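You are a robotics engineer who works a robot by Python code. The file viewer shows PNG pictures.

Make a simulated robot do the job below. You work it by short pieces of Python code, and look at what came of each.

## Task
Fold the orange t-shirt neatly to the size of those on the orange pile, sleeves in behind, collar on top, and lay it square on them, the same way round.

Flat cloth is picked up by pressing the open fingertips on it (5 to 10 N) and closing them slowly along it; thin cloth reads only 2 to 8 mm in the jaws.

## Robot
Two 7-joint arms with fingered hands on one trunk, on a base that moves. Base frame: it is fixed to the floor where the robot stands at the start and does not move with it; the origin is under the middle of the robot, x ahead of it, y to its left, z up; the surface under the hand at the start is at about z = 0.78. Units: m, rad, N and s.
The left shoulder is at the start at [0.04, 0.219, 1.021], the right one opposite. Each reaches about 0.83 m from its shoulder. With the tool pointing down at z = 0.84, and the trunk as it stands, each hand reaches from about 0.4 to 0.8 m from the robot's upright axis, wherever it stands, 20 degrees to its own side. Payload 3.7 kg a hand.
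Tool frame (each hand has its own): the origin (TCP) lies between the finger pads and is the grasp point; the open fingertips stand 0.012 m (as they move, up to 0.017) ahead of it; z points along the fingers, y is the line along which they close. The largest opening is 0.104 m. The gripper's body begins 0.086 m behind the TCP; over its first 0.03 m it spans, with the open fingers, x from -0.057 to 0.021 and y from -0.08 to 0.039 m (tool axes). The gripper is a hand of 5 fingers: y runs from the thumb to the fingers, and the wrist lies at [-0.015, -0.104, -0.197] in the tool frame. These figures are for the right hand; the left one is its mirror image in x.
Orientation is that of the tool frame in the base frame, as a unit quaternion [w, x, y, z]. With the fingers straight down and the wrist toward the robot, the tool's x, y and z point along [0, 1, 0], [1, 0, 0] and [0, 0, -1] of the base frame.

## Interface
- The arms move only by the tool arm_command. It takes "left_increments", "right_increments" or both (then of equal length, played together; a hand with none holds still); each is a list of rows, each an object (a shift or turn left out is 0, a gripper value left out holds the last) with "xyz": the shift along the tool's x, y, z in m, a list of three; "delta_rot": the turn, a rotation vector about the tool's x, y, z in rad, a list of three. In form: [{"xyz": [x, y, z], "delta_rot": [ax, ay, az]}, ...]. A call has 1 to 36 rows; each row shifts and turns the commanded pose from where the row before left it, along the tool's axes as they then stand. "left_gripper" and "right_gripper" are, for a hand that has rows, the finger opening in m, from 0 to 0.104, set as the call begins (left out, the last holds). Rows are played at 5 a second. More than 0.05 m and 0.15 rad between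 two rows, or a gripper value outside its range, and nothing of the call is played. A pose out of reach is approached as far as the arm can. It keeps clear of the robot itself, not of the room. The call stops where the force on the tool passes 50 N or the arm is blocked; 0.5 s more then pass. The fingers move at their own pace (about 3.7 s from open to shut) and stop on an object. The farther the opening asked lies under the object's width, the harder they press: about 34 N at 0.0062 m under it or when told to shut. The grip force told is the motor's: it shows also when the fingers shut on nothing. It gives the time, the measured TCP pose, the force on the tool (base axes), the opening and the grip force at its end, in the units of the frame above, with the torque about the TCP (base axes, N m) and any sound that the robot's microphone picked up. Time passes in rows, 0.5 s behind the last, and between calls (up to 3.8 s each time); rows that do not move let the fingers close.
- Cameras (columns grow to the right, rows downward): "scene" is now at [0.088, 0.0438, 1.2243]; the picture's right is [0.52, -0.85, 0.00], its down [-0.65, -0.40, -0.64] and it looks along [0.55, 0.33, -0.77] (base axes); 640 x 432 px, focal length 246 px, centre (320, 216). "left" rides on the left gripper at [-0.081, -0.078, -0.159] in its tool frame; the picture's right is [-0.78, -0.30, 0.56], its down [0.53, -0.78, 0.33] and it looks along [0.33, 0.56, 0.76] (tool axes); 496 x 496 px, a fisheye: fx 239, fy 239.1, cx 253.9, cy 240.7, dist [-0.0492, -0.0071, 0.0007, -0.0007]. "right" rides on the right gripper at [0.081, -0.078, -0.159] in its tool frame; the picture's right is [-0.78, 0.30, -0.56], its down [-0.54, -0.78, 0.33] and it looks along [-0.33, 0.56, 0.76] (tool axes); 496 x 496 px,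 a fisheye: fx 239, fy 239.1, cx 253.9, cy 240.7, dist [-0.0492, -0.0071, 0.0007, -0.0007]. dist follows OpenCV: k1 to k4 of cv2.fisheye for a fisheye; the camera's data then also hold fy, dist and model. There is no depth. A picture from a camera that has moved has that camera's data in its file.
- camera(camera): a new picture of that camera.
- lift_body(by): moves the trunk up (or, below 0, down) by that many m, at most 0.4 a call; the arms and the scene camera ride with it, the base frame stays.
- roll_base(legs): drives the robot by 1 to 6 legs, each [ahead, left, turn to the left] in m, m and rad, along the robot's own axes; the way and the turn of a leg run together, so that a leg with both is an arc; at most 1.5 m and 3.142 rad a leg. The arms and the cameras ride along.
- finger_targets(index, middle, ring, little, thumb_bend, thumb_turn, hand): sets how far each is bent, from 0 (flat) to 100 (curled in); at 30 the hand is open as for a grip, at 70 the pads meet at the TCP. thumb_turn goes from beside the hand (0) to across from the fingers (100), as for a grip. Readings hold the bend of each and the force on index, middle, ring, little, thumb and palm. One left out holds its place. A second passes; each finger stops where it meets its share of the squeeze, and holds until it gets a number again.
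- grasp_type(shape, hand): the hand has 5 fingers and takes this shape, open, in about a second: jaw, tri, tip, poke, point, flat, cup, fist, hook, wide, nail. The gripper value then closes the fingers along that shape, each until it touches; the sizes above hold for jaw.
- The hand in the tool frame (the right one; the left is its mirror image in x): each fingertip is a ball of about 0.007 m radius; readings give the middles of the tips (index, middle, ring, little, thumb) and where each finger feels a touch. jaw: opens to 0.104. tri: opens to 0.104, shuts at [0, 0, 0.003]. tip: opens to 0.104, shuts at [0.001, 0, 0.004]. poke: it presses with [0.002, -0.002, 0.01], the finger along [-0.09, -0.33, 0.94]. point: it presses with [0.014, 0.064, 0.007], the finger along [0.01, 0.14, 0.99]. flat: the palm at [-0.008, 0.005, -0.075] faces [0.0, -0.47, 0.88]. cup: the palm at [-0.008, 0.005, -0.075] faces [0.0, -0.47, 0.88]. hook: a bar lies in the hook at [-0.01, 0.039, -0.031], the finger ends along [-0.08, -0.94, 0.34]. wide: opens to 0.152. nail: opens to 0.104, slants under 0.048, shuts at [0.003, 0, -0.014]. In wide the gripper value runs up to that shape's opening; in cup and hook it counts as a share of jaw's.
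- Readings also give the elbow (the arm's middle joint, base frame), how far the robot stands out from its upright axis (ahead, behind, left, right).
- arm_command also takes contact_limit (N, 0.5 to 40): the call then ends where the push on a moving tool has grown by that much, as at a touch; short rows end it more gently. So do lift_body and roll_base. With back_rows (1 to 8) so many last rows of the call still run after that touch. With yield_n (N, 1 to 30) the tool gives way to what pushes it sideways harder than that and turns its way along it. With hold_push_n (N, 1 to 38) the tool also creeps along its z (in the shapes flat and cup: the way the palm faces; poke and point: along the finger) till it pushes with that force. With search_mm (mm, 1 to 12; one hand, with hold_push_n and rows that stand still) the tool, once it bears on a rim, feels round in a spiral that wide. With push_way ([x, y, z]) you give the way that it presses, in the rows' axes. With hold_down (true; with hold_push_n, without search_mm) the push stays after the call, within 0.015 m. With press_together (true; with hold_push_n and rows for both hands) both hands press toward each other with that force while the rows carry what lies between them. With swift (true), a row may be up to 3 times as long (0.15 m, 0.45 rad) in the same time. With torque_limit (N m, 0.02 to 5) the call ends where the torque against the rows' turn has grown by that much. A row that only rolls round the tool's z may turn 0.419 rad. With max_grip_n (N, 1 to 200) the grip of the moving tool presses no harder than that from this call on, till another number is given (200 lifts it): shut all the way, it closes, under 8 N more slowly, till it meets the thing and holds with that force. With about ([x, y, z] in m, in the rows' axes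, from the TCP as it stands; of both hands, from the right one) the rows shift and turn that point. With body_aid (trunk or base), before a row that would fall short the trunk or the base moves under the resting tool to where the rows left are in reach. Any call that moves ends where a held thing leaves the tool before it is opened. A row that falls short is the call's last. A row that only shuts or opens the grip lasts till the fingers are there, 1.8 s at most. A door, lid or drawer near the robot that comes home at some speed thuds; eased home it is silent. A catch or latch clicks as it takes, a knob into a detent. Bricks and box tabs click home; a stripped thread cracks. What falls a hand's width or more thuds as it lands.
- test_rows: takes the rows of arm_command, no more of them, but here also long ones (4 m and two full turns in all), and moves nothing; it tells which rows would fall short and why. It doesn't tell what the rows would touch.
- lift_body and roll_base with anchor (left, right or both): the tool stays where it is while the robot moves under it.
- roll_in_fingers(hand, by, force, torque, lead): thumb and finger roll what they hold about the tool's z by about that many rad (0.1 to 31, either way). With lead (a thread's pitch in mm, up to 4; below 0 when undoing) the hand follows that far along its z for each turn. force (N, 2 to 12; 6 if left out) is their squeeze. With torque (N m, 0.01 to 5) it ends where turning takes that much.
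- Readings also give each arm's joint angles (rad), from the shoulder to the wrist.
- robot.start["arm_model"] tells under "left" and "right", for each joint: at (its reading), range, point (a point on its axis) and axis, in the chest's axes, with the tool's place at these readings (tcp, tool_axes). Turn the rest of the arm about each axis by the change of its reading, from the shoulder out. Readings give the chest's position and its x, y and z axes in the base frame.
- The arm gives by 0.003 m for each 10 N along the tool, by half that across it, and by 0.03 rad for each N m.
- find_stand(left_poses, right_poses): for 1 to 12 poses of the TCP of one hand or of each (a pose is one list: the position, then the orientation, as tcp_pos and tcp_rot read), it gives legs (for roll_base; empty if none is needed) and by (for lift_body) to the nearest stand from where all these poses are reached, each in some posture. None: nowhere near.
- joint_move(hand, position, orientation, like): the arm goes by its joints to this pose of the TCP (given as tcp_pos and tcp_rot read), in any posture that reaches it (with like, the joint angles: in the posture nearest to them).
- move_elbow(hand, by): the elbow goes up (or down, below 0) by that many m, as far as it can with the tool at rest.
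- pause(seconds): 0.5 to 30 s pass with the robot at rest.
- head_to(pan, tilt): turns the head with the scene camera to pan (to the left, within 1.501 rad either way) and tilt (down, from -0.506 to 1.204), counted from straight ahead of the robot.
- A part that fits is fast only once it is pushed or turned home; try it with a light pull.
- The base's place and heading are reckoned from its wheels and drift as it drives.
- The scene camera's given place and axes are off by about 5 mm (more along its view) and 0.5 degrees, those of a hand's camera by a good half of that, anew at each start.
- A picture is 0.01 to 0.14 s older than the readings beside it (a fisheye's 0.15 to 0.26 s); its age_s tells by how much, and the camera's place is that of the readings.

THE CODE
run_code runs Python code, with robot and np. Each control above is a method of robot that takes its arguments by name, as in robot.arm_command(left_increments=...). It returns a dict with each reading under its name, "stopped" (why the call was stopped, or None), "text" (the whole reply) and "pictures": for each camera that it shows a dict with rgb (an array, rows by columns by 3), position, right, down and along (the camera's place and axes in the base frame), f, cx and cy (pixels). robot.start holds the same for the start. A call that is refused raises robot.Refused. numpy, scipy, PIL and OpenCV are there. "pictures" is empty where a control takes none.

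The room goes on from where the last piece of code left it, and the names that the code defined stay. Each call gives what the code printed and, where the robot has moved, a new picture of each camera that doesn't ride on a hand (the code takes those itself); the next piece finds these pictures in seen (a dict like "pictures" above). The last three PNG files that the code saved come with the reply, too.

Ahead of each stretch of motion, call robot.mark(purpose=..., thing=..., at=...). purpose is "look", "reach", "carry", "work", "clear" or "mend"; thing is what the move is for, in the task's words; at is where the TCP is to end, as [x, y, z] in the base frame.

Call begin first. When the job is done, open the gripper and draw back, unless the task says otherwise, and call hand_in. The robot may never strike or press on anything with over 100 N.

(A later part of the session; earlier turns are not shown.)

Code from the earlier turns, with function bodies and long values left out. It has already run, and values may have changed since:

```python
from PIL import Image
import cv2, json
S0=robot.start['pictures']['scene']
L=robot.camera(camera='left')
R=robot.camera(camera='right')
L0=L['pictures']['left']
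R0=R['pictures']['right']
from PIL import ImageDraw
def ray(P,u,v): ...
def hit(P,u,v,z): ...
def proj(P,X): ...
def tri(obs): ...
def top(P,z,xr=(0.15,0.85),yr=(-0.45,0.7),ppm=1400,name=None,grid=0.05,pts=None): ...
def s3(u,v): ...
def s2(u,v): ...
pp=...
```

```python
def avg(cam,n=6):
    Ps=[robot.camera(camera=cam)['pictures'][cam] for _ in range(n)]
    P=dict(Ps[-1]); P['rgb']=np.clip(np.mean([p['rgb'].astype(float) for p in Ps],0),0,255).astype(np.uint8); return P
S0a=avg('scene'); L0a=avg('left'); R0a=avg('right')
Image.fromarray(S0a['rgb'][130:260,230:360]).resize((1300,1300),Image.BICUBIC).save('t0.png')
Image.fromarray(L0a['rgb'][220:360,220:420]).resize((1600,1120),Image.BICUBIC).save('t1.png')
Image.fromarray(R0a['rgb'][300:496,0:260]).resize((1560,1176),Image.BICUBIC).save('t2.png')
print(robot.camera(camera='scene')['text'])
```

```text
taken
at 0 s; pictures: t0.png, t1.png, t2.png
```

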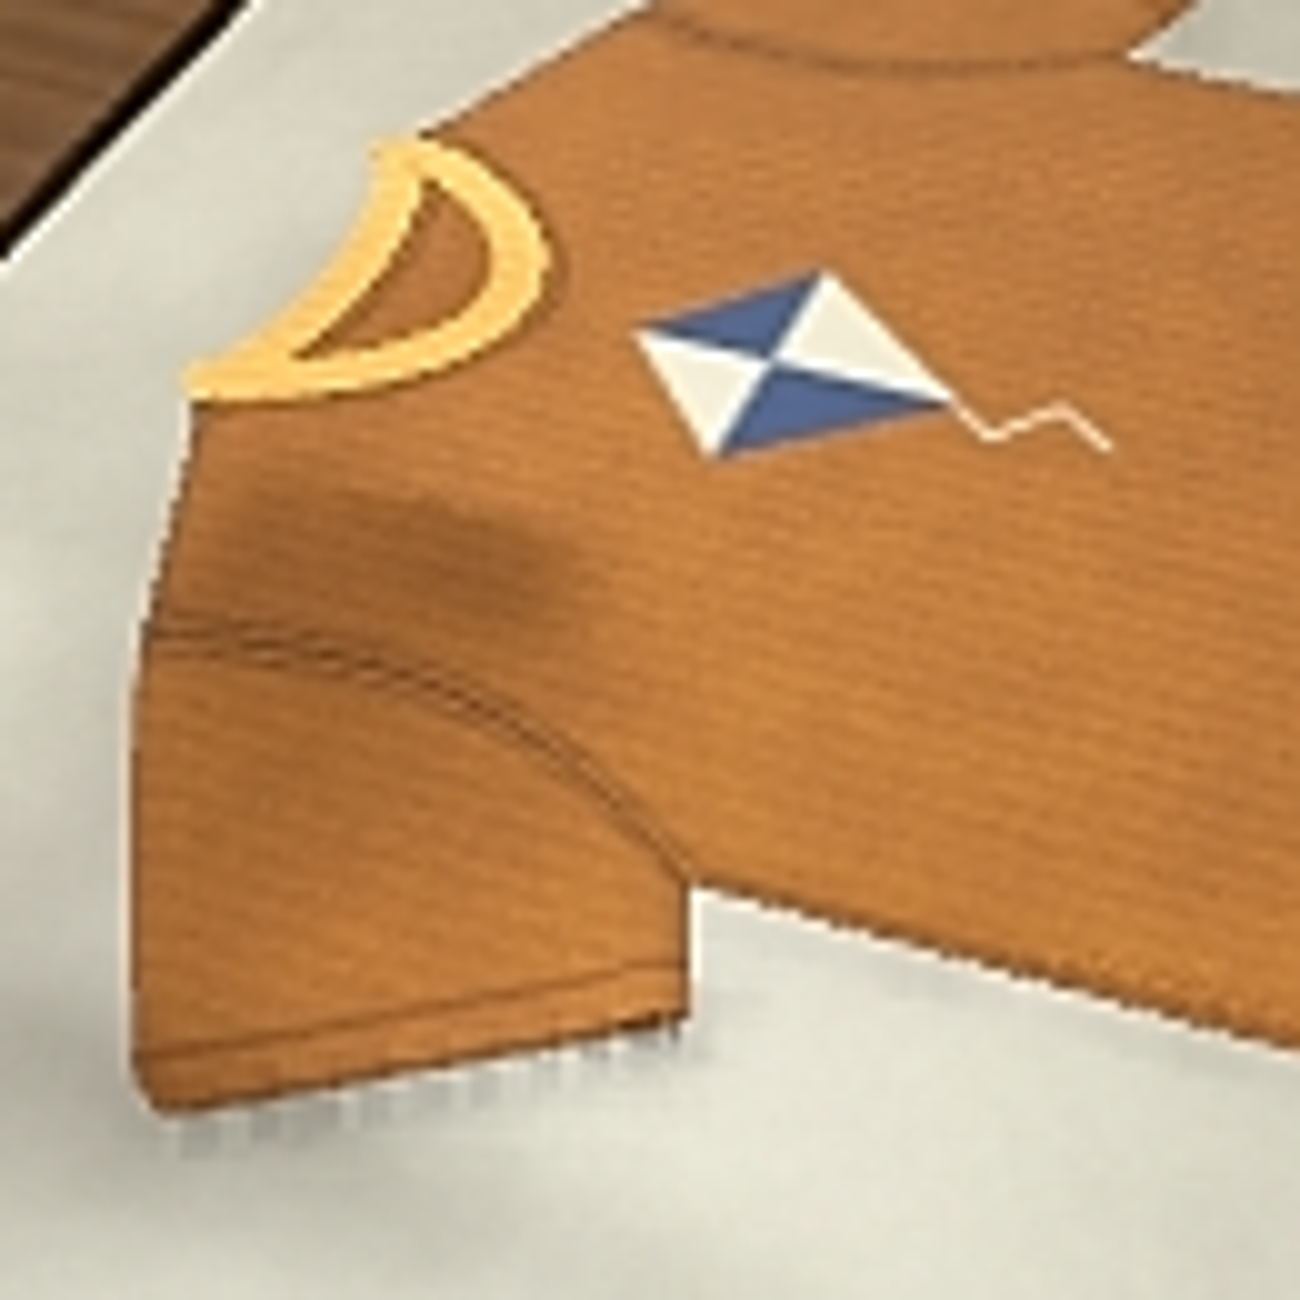

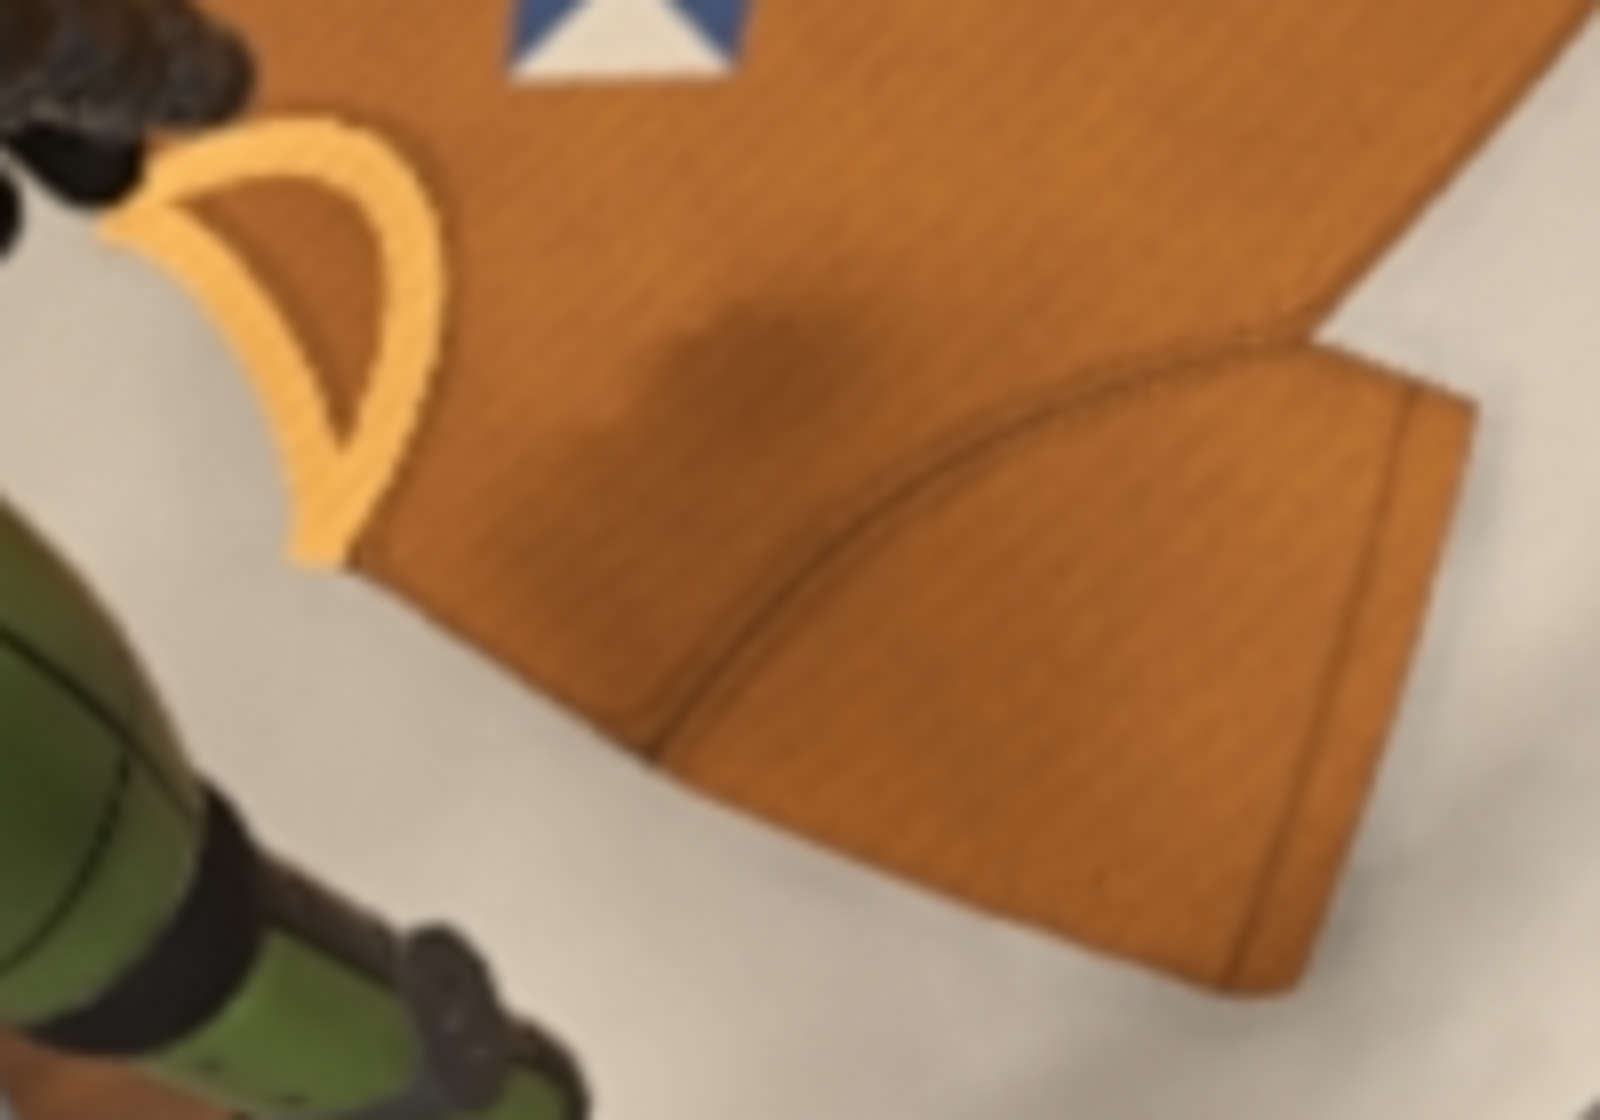

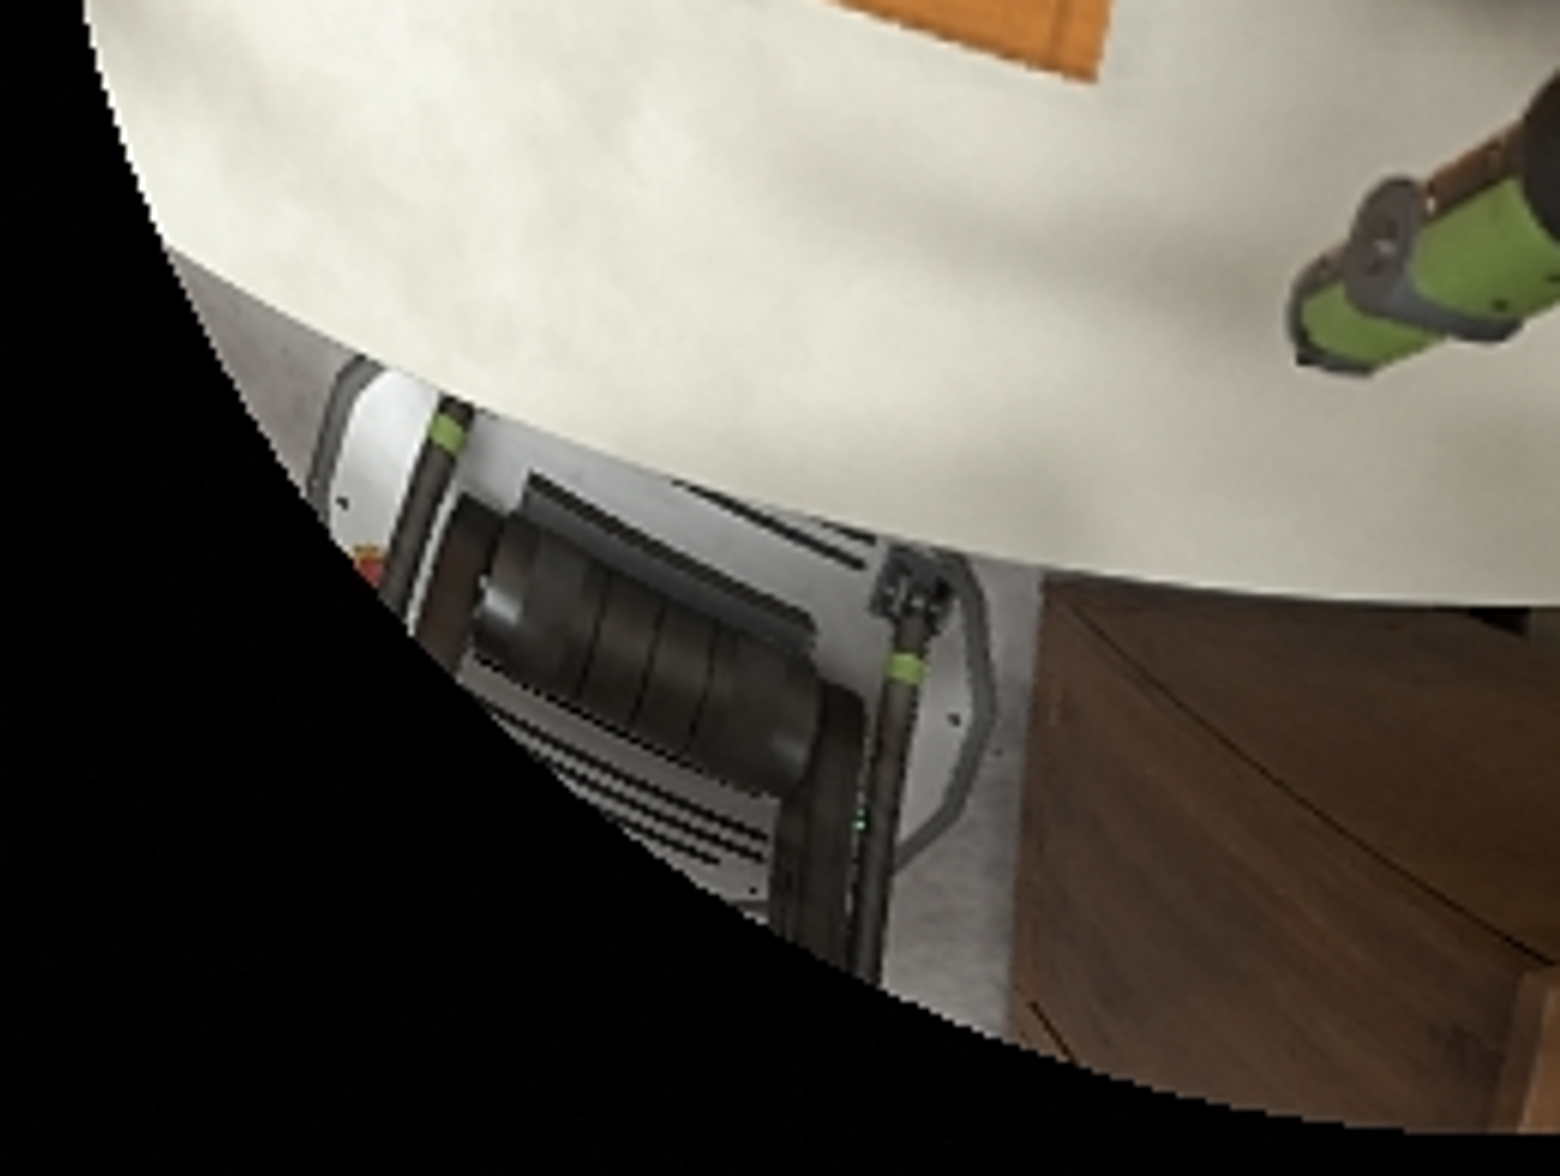

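```python
top(R0a,0.0,xr=(-0.9,0.9),yr=(-1.2,0.9),ppm=600,grid=0.1,name='t0.png')
top(L0a,0.0,xr=(-0.9,0.9),yr=(-0.6,1.5),ppm=600,grid=0.1,name='t1.png')
top(S0a,0.0,xr=(-0.3,1.5),yr=(-1.0,1.1),ppm=600,grid=0.1,name='t2.png')
```

```text
at 0 s; pictures: t0.png, t1.png, t2.png
```

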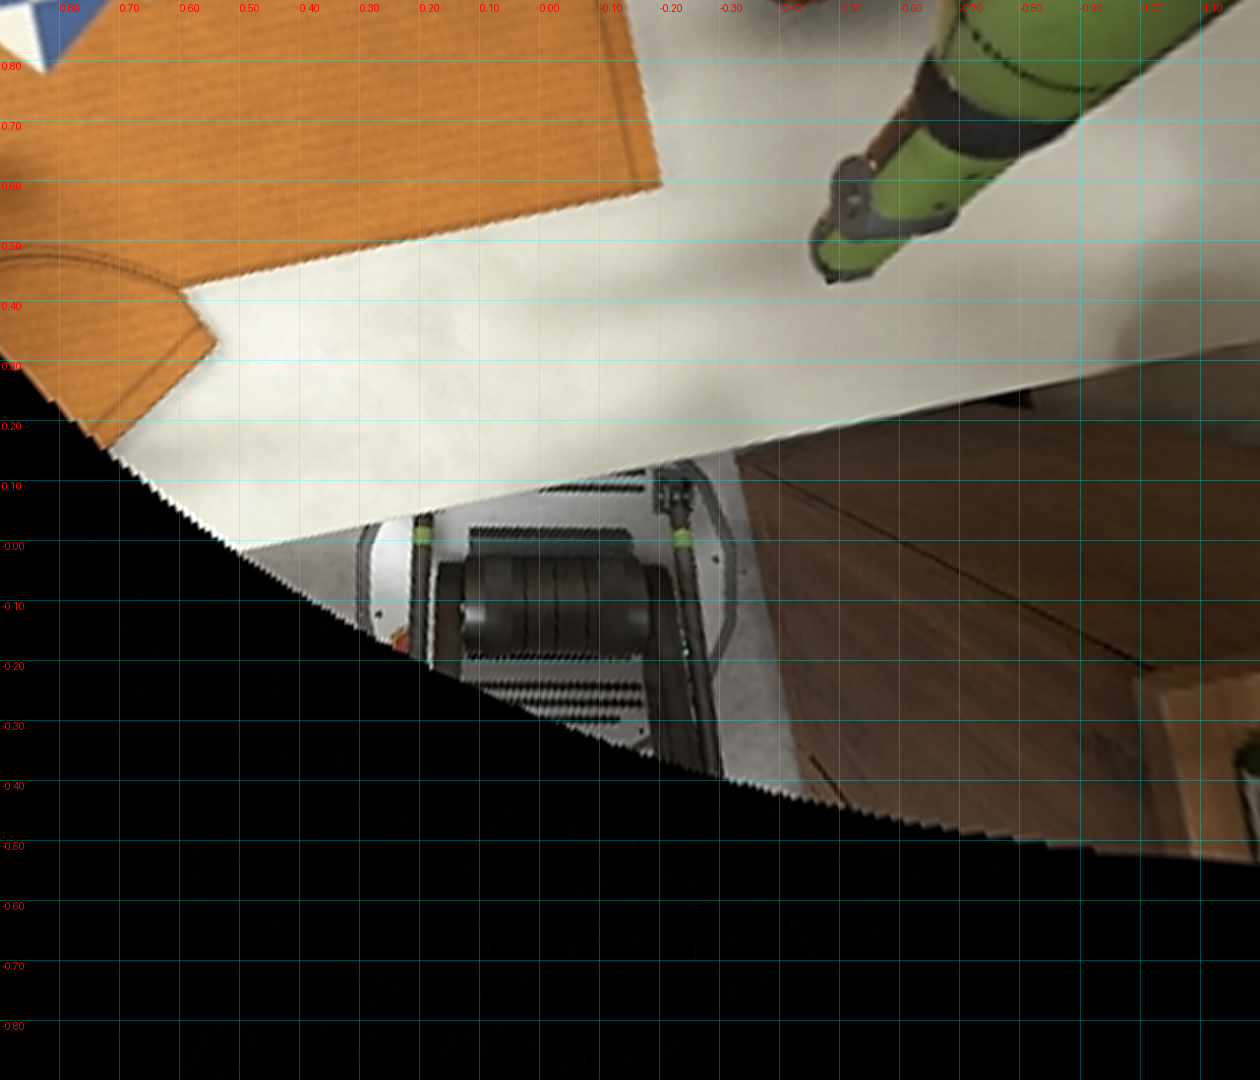

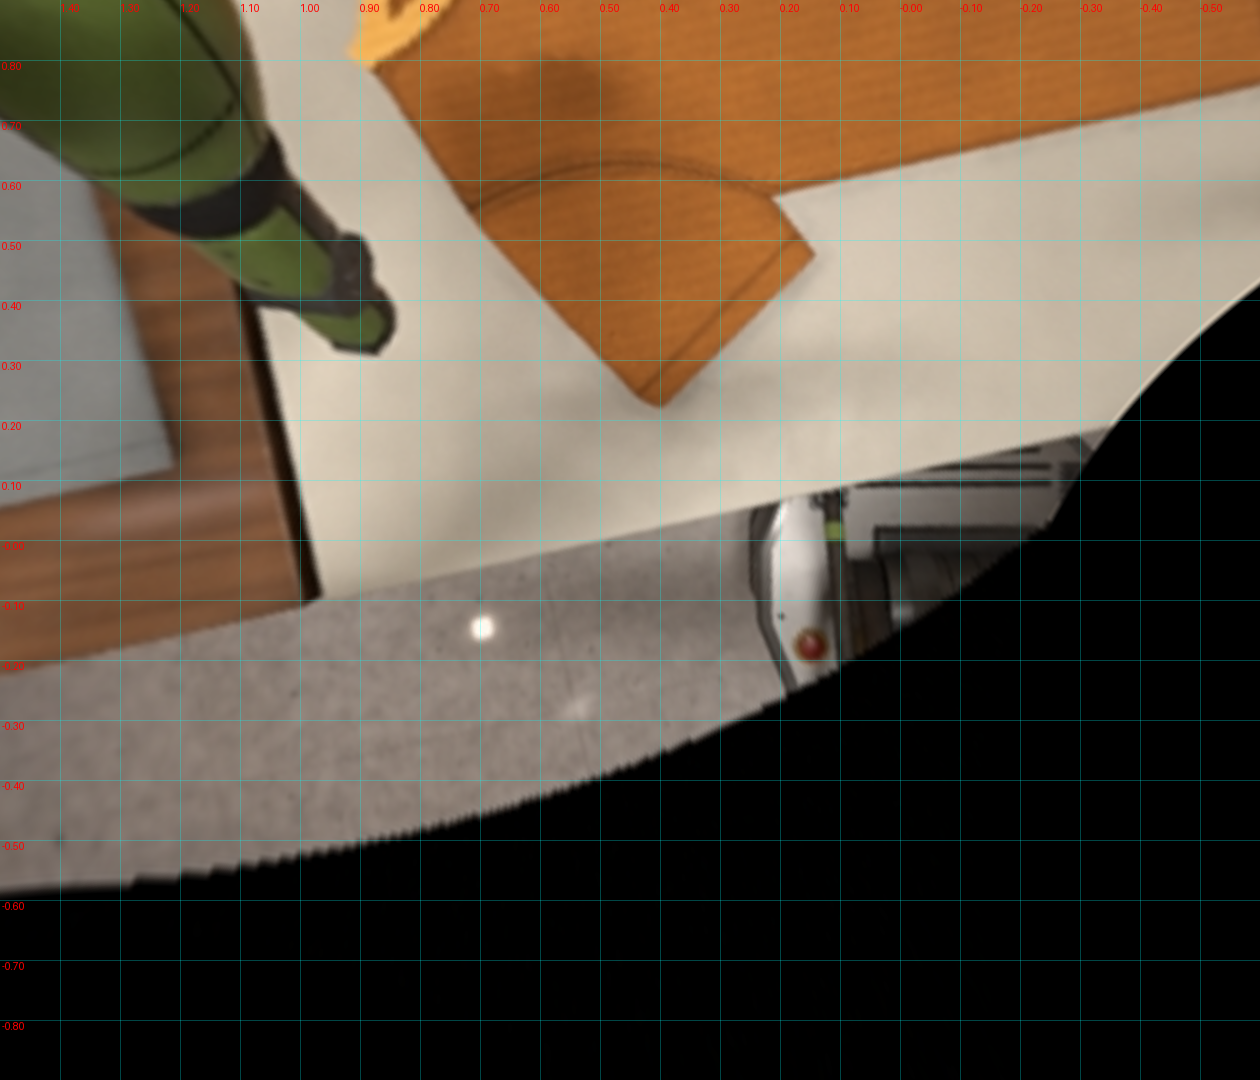

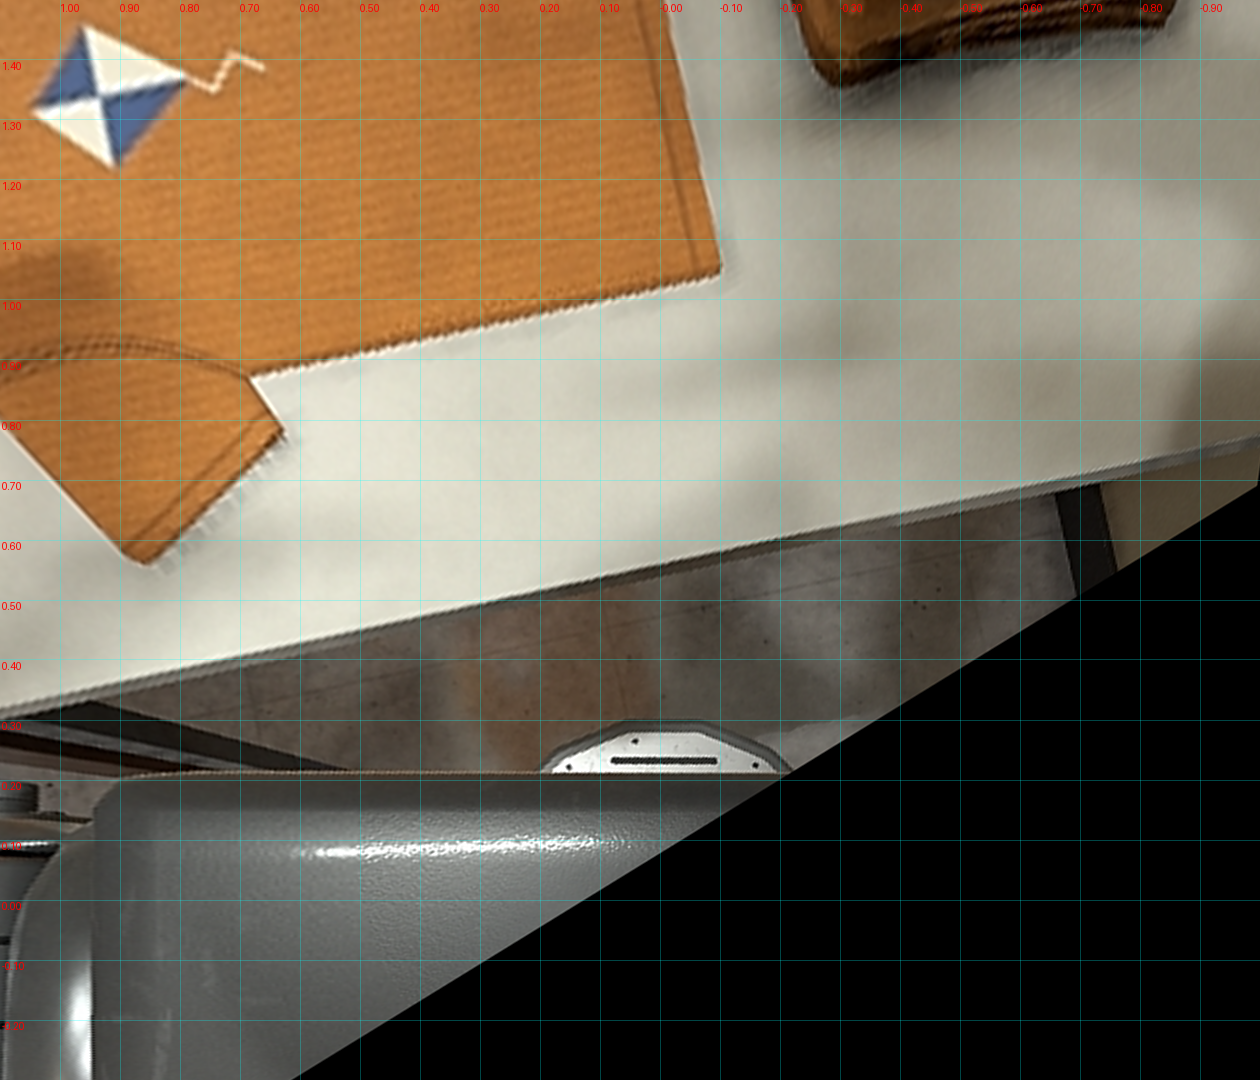

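```python
from scipy.spatial.transform import Rotation as Ro, Slerp
from scipy.optimize import least_squares
AM=robot.start['arm_model']
TH=np.radians(11.6)
EU=np.array([np.sin(TH),-np.cos(TH),0]); EV=np.array([np.cos(TH),np.sin(TH),0]); EZ=np.array([0,0,1.])
def W(u,v,z): return EU*u+EV*v+EZ*z
def UV(p): p=np.asarray(p,float); return np.array([p@EU,p@EV,p[2]])
R_N=np.array([[0,1,0],[1,0,0],[0,0,-1.]]).T
def Rt(yaw=0,tilt=0,roll=0):
    # yaw: left of the table's v axis; tilt>0: fingers point along tool +y (wrist lower); roll about tool y
    return Ro.from_euler('z',TH+np.radians(yaw)).as_matrix()@R_N@Ro.from_euler('x',-np.radians(tilt)).as_matrix()@Ro.from_euler('y',np.radians(roll)).as_matrix()
print(Rt(0,30)[:,2])
def fk(h,q):
    m=AM[h]; Rm=np.eye(3); t=np.zeros(3); pts=[]
    for i in range(7):
        p=np.array(m['point'][i]); a=np.array(m['axis'][i]); a=a/np.linalg.norm(a)
        pts.append(Rm@p+t)
        Ri=Ro.from_rotvec(a*(q[i]-m['at'][i])).as_matrix()
        t=t+Rm@(p-Ri@p); Rm=Rm@Ri
    return Rm@np.array(m['tcp'])+t, Rm@np.array(m['tool_axes']).T, np.array(pts)
def ik(h,p,Rm,stand,q0=None,n=6,seed=0):
    # stand: u,v,heading(rel. table, deg), chest z
    c=W(stand[0],stand[1],stand[3]); Rc=Ro.from_euler('z',TH+np.radians(stand[2])).as_matrix()
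    pl=Rc.T@(p-c); Rl=Rc.T@Rm; rg=np.array(AM[h]['range']); mid=rg.mean(1); hw=(rg[:,1]-rg[:,0])/2
    def f(q):
        a,b,_=fk(h,q); return np.r_[(a-pl)*10,Ro.from_matrix(b@Rl.T).as_rotvec()*2,0.03*((q-mid)/hw)**3]
    rs=np.random.RandomState(seed); out=[]
    for k in range(n):
        s=np.array(q0 if q0 is not None else AM[h]['at']) if k==0 else mid+hw*rs.uniform(-.8,.8,7)
        r=least_squares(f,np.clip(s,rg[:,0]+.04,rg[:,1]-.04),bounds=(rg[:,0]+.03,rg[:,1]-.03),max_nfev=60)
        a,b,pts=fk(h,r.x); out.append((np.linalg.norm(r.fun[:6]),r.x,UV(Rc@pts[3]+c)))
    return out
plan={'P1':((-0.35,0.705,0.79,0),(0.075,0.705,0.79,0)),'P2':((-0.35,0.79,1.21,30),(0.075,0.79,1.21,30)),'P3':((-0.35,0.40,0.80,30),(0.075,0.40,0.80,30)),'P4':((-0.28,0.76,0.79,0),(0.07,0.66,0.79,0)),'P5':((-0.28,0.43,0.81,30),(0.07,0.53,0.81,30))}
np.set_printoptions(precision=3,suppress=True,linewidth=160)
for st in [(-0.13,0.03,0,1.12),(-0.13,0.06,0,1.16)]:
    print(st)
    for k,(l,r) in plan.items():
        for h,a in (('left',l),('right',r)):
            o=ik(h,W(*a[:3]),Rt(0,a[3]),st,n=3); b=min(o,key=lambda x:round(x[0],2))
            print(k,h,round(b[0],3),b[1],b[2])
```

```text
[ 0.48978762  0.10053896 -0.8660254 ]
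(-0.13, 0.03, 0, 1.12)
P1 left 0.0 [ 1.106  0.49  -1.107  1.051  0.777 -0.991  0.569] [-0.481  0.331  1.   ]
P1 right 0.0 [ 1.423  0.495 -1.775  1.055 -2.038  0.766 -2.303] [0.224 0.354 1.074]
P2 left 0.0 [ 1.731  0.392 -1.023  0.864  0.808 -1.04   0.422] [-0.452  0.364  1.18 ]
P2 right 0.0 [ 1.996  0.409 -1.699  0.864 -1.902  0.826 -2.511] [0.199 0.343 1.241]
P3 left 0.001 [-0.221  0.989 -0.618  2.442 -0.543 -1.05   1.339] [-0.606  0.045  0.938]
P3 right 0.001 [-0.17   0.924 -0.679  2.447 -0.553 -1.103  1.282] [0.336 0.051 0.919]
P4 left 0.001 [ 1.259  0.114 -1.16   0.457  0.859 -0.842  0.413] [-0.365  0.374  1.031]
P4 right 0.0 [ 1.417  0.618 -1.762  1.336 -2.202  0.849 -2.111] [0.259 0.336 1.075]
P5 left 0.001 [-0.137  0.53  -0.586  2.387 -0.49  -1.118  0.885] [-0.499  0.048  0.842]
P5 right 0.0 [ 0.128  0.619 -0.504  2.126 -0.193 -0.995  0.867] [0.267 0.121 0.86 ]
(-0.13, 0.06, 0, 1.16)
P1 left 0.0 [ 0.981  0.538 -1.076  1.171  0.682 -0.971  0.645] [-0.495  0.339  1.013]
P1 right 0.0 [ 1.352  0.55  -1.785  1.175 -2.195  0.745 -2.149] [0.24  0.373 1.095]
P2 left 0.0 [ 1.632  0.543 -1.069  1.182  0.768 -1.085  0.601] [-0.496  0.379  1.188]
P2 right 0.0 [ 1.976  0.558 -1.724  1.182 -2.077  0.852 -2.272] [0.242 0.358 1.268]
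P3 left 0.001 [-0.372  0.956 -0.636  2.37  -0.764 -0.978  1.461] [-0.6    0.045  0.976]
P3 right 0.001 [-0.234  0.958 -0.808  2.376 -0.776 -1.081  1.473] [0.342 0.068 0.968]
P4 left 0.0 [ 1.13   0.228 -1.157  0.722  0.727 -0.87   0.581] [-0.401  0.386  1.035]
P4 right 0.0 [ 1.317  0.661 -1.745  1.426 -2.354  0.846 -1.998] [0.27  0.353 1.091]
P5 left 0.0 [-0.189  0.647 -0.731  2.335 -0.685 -1.08   1.142] [-0.528  0.065  0.902]
P5 right 0.0 [ 0.007  0.652 -0.547  2.117 -0.351 -0.912  1.006] [0.275 0.119 0.901]
at 0 s; pictures: none, as the robot has not moved
```

```python
robot.mark(purpose="reach",thing="orange t-shirt",at=[0.60,0.48,1.0])
r=robot.lift_body(by=0.14); print(r['stopped'])
r=robot.roll_base(legs=[[0.0326,0.130,0.2065]]); print(r['stopped'])
r=robot.head_to(pan=0.0,tilt=0.95); print(r['text'])
last=r
```

```text
None
None
time: 5.5
left_tcp_pos: [0.2721, 0.5855, 1.1467]
left_tcp_rot: [0.002, 0.627, 0.779, -0.002]
left_wrist_force: [-0.2, 0.0, -0.2]
left_torque: [0.0, -0.04, 0.0]
left_width: 0.1035
left_finger_force: 0.0
left_shape: jaw
left_bend: [30.0, 30.0, 30.0, 30.0, 30.0, 97.0]
left_finger forces: [0.0, 0.1, 0.1, 0.1, 0.0, 0.0]
left_fingertips: [[-0.0059, 0.0577, 0.0027], [0.0112, 0.0588, 0.0044], [0.0279, 0.0598, 0.0], [0.0425, 0.057, -0.0193], [0.0004, -0.0593, 0.0022]]
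left_joint angles: [-0.04, 1.52, 0.815, 2.154, 1.607, -1.7, 0.559]
left_elbow: [-0.0409, 0.6698, 1.16]
right_tcp_pos: [0.4339, 0.2369, 1.1992]
right_tcp_rot: [0.0, 0.633, 0.774, 0.0]
right_wrist_force: [0.0, -0.1, 0.1]
right_torque: [0.03, 0.0, 0.0]
right_width: 0.1037
right_finger_force: 0.1
right_shape: jaw
right_bend: [30.0, 30.0, 30.0, 30.0, 30.0, 97.0]
right_finger forces: [0.1, 0.1, 0.1, 0.1, 0.0, 0.1]
right_fingertips: [[0.0057, 0.0586, 0.0032], [-0.0113, 0.0592, 0.0042], [-0.0283, 0.0583, -0.0002], [-0.0424, 0.0572, -0.0195], [0.0006, -0.0588, 0.0017]]
right_joint angles: [2.154, 0.281, -1.44, 1.728, -1.614, 1.696, -1.693]
right_elbow: [0.3679, -0.086, 1.3351]
trunk travel left (down, up): [-0.399, 0.073]
robot x, y, heading: [0.018, 0.1381, 0.21]
stands out: [0.5, 0.34, 0.6, 0.34]
chest position: [0.0184, 0.1366, 1.1612]
chest axes: [[0.9784, 0.2068, -0.0011], [-0.2068, 0.9784, -0.0019], [0.0007, 0.0021, 1.0]]
head pan, tilt: [0.0, 0.951]
at 5 s; pictures: scene
```

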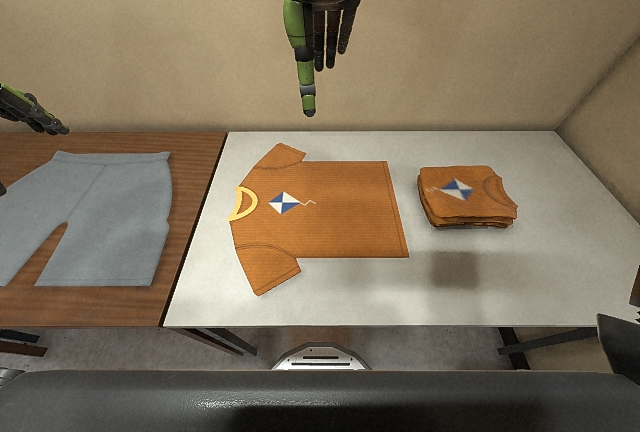

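```python
def topuv(P,z,ur=(-0.52,0.48),vr=(0.22,0.97),ppm=1500,name=None,grid=0.05,pts=None):
    H=int((vr[1]-vr[0])*ppm); Wd=int((ur[1]-ur[0])*ppm)
    vs=vr[1]-(np.arange(H)+.5)/ppm; us=ur[0]+(np.arange(Wd)+.5)/ppm
    X=us[None,:,None]*EU+vs[:,None,None]*EV+z*EZ
    u,v=proj(P,X)
    im=cv2.remap(P['rgb'],u.astype(np.float32),v.astype(np.float32),cv2.INTER_CUBIC)
    I=Image.fromarray(im); D=ImageDraw.Draw(I,'RGBA')
    if grid:
        for x in np.arange(np.ceil(vr[0]/grid)*grid,vr[1],grid):
            r=(vr[1]-x)*ppm; D.line([(0,r),(Wd,r)],fill=(0,255,255,70)); D.text((2,r),'%.2f'%x,fill=(255,0,0,255))
        for y in np.arange(np.ceil(ur[0]/grid)*grid,ur[1],grid):
            c=(y-ur[0])*ppm; D.line([(c,0),(c,H)],fill=(0,255,255,70)); D.text((c+2,2),'%.2f'%y,fill=(255,0,0,255))
    if pts is not None:
        for p in pts:
            c=(p[0]-ur[0])*ppm; r=(vr[1]-p[1])*ppm; D.ellipse([c-3,r-3,c+3,r+3],fill=(0,255,0,255))
    if name: I.save(name)
    return I
S1=avg('scene'); R1=avg('right',3); L1=avg('left',3)
print({k:v for k,v in S1.items() if k!='rgb'})
topuv(S1,0.78,name='t0.png'); topuv(S1,0.835,ur=(0.08,0.5),vr=(0.42,0.78),ppm=2500,name='t1.png')
Image.fromarray(S1['rgb'][150:245,405:535]).resize((1300,950),Image.BICUBIC).save('t2.png')
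```

```text
{'position': array([0.111, 0.157, 1.359]), 'right': array([ 0.208, -0.978,  0.002]), 'down': array([-0.797, -0.17 , -0.58 ]), 'along': array([ 0.568,  0.119, -0.815]), 'f': 245.6, 'cx': 320.0, 'cy': 216.0, 'age_s': 0.028}
at 5 s; pictures: t0.png, t1.png, t2.png
```

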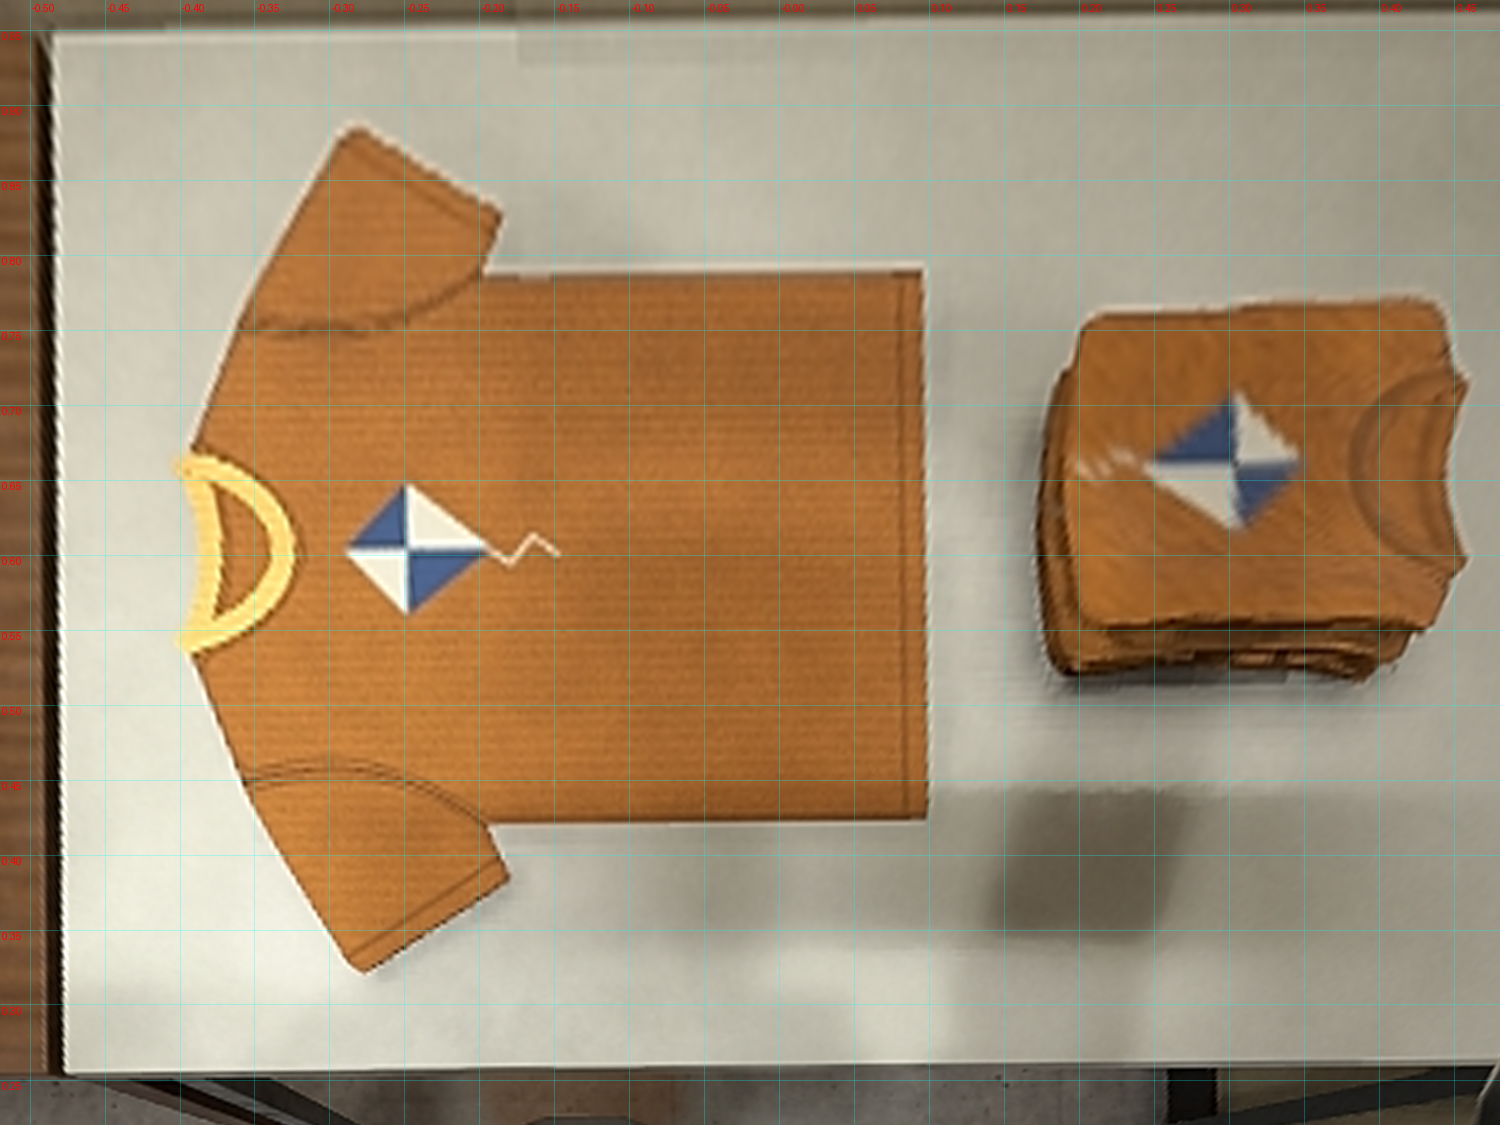

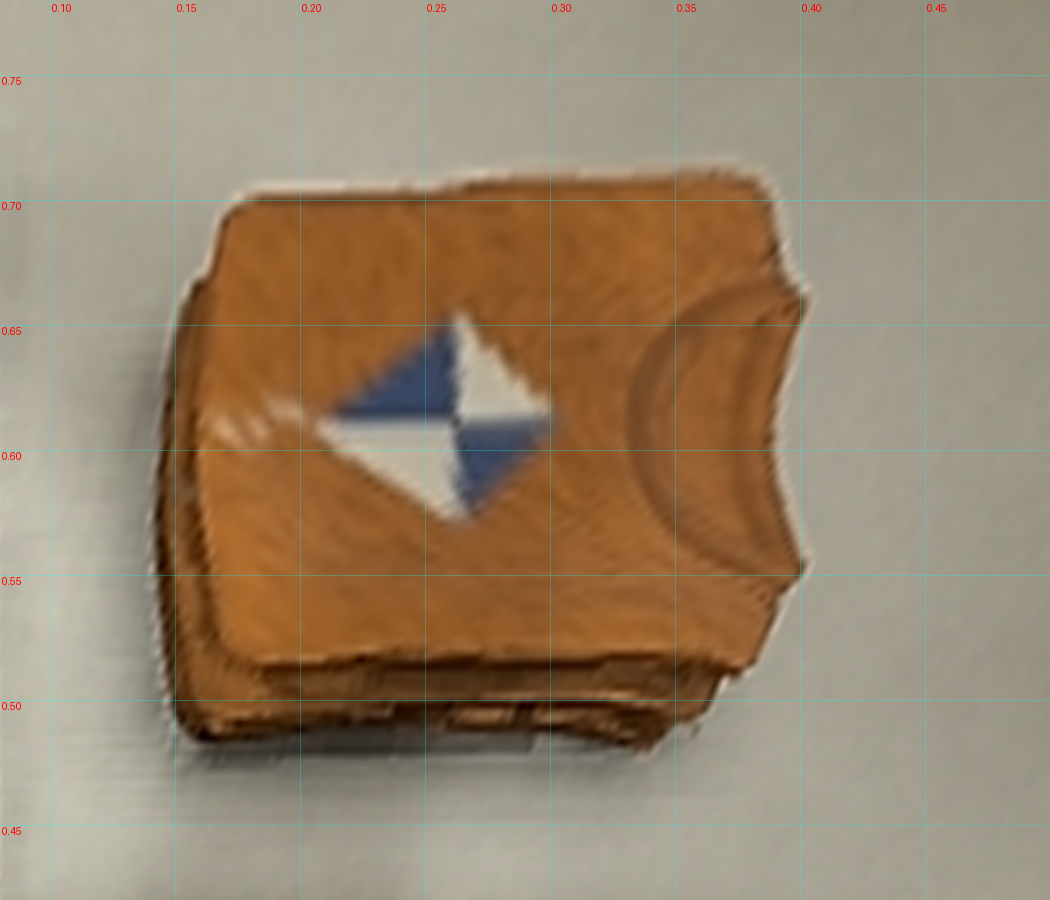

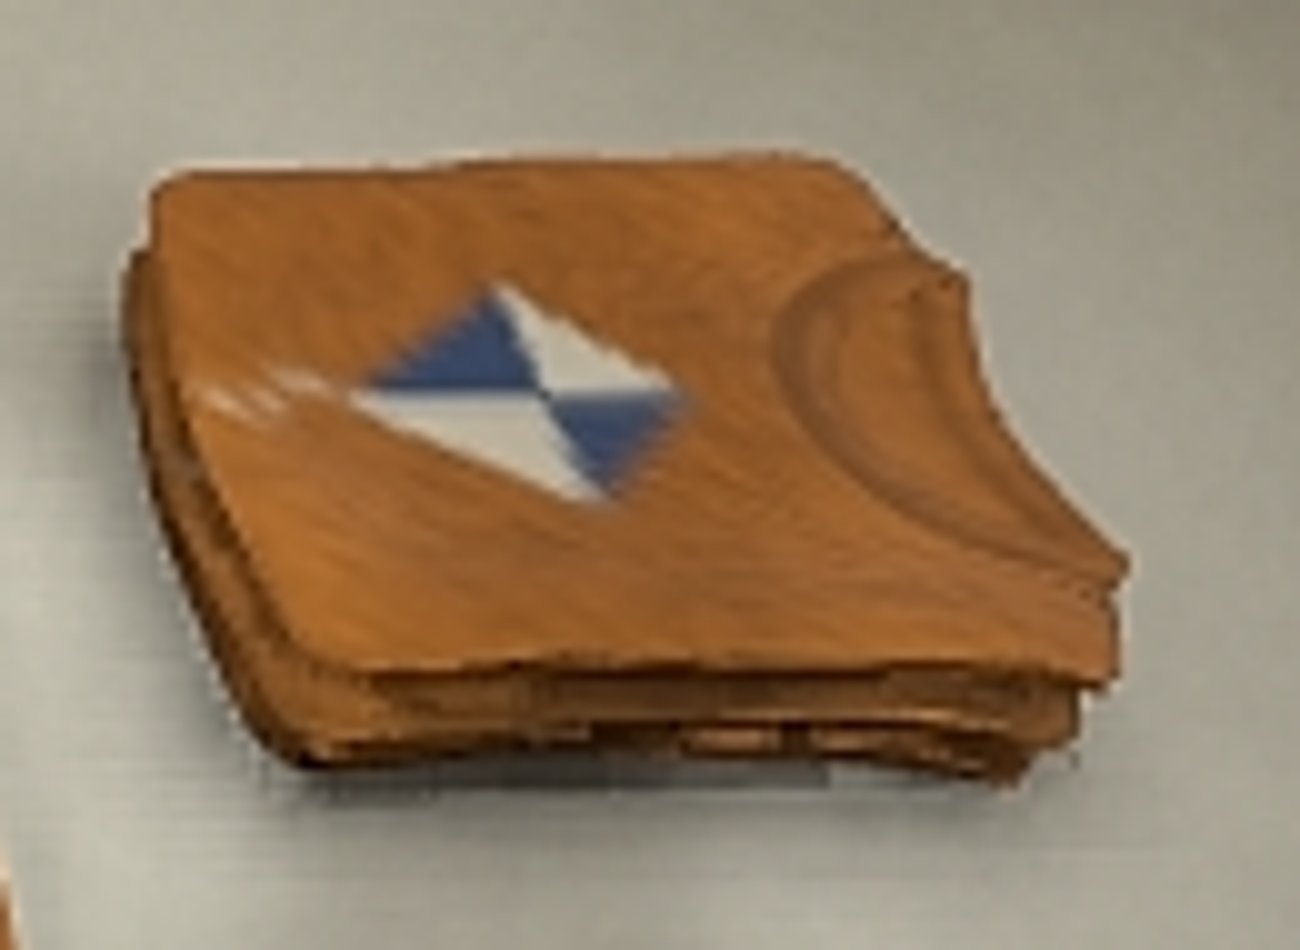

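```python
from scipy.interpolate import PchipInterpolator
def q2R(q): return Ro.from_quat([q[1],q[2],q[3],q[0]]).as_matrix()
def R2q(Rm): q=Ro.from_matrix(Rm).as_quat(); return [float(q[3]),float(q[0]),float(q[1]),float(q[2])]
def pose(h,r=None):
    r=r or last; return np.array(r[h+'_tcp_pos']),q2R(r[h+'_tcp_rot'])
def PO(u,v,z,yaw=0,tilt=0,roll=0): return (W(u,v,z),Rt(yaw,tilt,roll))
def incs(p0,seq):
    rows=[]; p,Rm=p0
    for q,Q in seq:
        rows.append({'xyz':[float(x) for x in Rm.T@(q-p)],'delta_rot':[float(x) for x in Ro.from_matrix(Rm.T@Q).as_rotvec()]}); p,Rm=q,Q
    return rows
def paths(wps,step=0.03,rstep=0.1,ease=0.25,n=None):
    # wps: {hand:[pose0,pose1,...]} same count; smooth, synchronised
    hs=list(wps); m=len(wps[hs[0]]); d=[0]
    for i in range(1,m):
        d.append(d[-1]+max(1e-3,max(max(np.linalg.norm(wps[h][i][0]-wps[h][i-1][0])/step,Ro.from_matrix(wps[h][i-1][1].T@wps[h][i][1]).magnitude()/rstep) for h in hs)))
    d=np.array(d); N=n or max(1,int(np.ceil(d[-1]/(1-ease))))
    t=np.arange(1,N+1)/N; e=max(ease,1e-6); vm=1/(1-e)
    s=np.where(t<e,vm*t*t/(2*e),np.where(t>1-e,1-vm*(1-t)**2/(2*e),vm*(t-e/2)))*d[-1]; s=np.clip(s,0,d[-1])
    out={}
    for h in hs:
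        P=PchipInterpolator(d,np.array([w[0] for w in wps[h]]))(s)
        Q=Slerp(d,Ro.from_matrix(np.array([w[1] for w in wps[h]])))(s).as_matrix()
        out[h]=list(zip(P,Q))
    return out
def mk(left=None,right=None,**kw):
    wps={h:[pose(h)]+w for h,w in (('left',left),('right',right)) if w}
    o=paths(wps,**kw); return {h+'_increments':incs(wps[h][0],o[h]) for h in wps}
def ang(Rm):
    M=(Ro.from_euler('z',TH).as_matrix()@R_N).T@Rm
    a=Ro.from_matrix(M).as_euler('ZXY',degrees=True); return np.array([-a[0],-a[1],a[2]])
def show(r=None):
    r=r or last
    print('t',r['time'],'stopped',r['stopped'])
    for h in ('left','right'):
        p,Rm=pose(h,r); F=np.array(r[h+'_wrist_force'])
        print(h,'uvz',np.round(UV(p),4).tolist(),'ang',np.round(ang(Rm),1),'F(uvz)',np.round(UV(F),1),'w',r[h+'_width'],'gf',r[h+'_finger_force'],'ff',r[h+'_finger forces'],'q',r[h+'_joint angles'],'elb',UV(r[h+'_elbow']))
    ex=[l for l in r['text'].split('\n') if not l.startswith(('left_','right_','time','trunk','robot x','stands','chest','head'))]
    if ex: print(ex)
def go(rows,**kw):
    global last
    last=robot.arm_command(**rows,**kw); show(); return last
def test(left=None,right=None):
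    kw={h+'_increments':incs(pose(h),w) for h,w in (('left',left),('right',right)) if w}
    t=robot.test_rows(**kw); print(t['text']); return t
show()
test(left=[PO(-0.345,0.698,0.86),PO(-0.345,0.698,0.79),PO(-0.345,0.72,1.0,0,15),PO(-0.345,0.79,1.21,0,30),PO(-0.345,0.40,0.80,0,30),PO(-0.345,0.40,0.9,0,30),PO(-0.28,0.76,0.85),PO(-0.28,0.76,0.79),PO(-0.28,0.6,0.93,0,15),PO(-0.28,0.43,0.81,0,30)],
     right=[PO(0.07,0.703,0.86),PO(0.07,0.703,0.79),PO(0.07,0.72,1.0,0,15),PO(0.07,0.79,1.21,0,30),PO(0.07,0.40,0.80,0,30),PO(0.07,0.40,0.9,0,30),PO(0.07,0.66,0.85),PO(0.07,0.66,0.79),PO(0.07,0.6,0.86,0,15),PO(0.07,0.53,0.81,0,30)])
```

```text
t 5.5 stopped None
left uvz [-0.5188, 0.3843, 1.1467] ang [ 0.7 -0.  -0.3] F(uvz) [-0.  -0.2 -0.2] w 0.1035 gf 0.0 ff [0.0, 0.1, 0.1, 0.1, 0.0, 0.0] q [-0.04, 1.52, 0.815, 2.154, 1.607, -1.7, 0.559] elb [-0.664  0.095  1.16 ]
right uvz [-0.1448, 0.4727, 1.1992] ang [-0.2 -0.   0. ] F(uvz) [ 0.1 -0.   0.1] w 0.1037 gf 0.1 ff [0.1, 0.1, 0.1, 0.1, 0.0, 0.1] q [2.154, 0.281, -1.44, 1.728, -1.614, 1.696, -1.693] elb [0.158 0.343 1.335]
left hand would fall short: row 6, 7 (row 6: joint 4 at its end (1 is at the shoulder); short by 0.047 m and 0.0 rad; another posture of the arm reaches the last pose; with body_aid the robot looks for a place from which the rows are in reach)
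right hand would fall short: row 5, 6, 7, 10 (row 5: joint 5 at its end (1 is at the shoulder); short by 0.268 m and 0.0 rad; another posture of the arm reaches the last pose; with body_aid the robot looks for a place from which the rows are in reach)
left fingertips at the last pose, as now bent (base frame): [[0.417, 0.364, 0.838], [0.415, 0.381, 0.837], [0.41, 0.397, 0.841], [0.395, 0.409, 0.856], [0.316, 0.349, 0.78]]
right fingertips at the last pose, as now bent (base frame): [[0.582, 0.053, 0.837], [0.587, 0.037, 0.837], [0.588, 0.02, 0.84], [0.58, 0.003, 0.856], [0.483, 0.027, 0.78]]
at 5 s; pictures: scene
```

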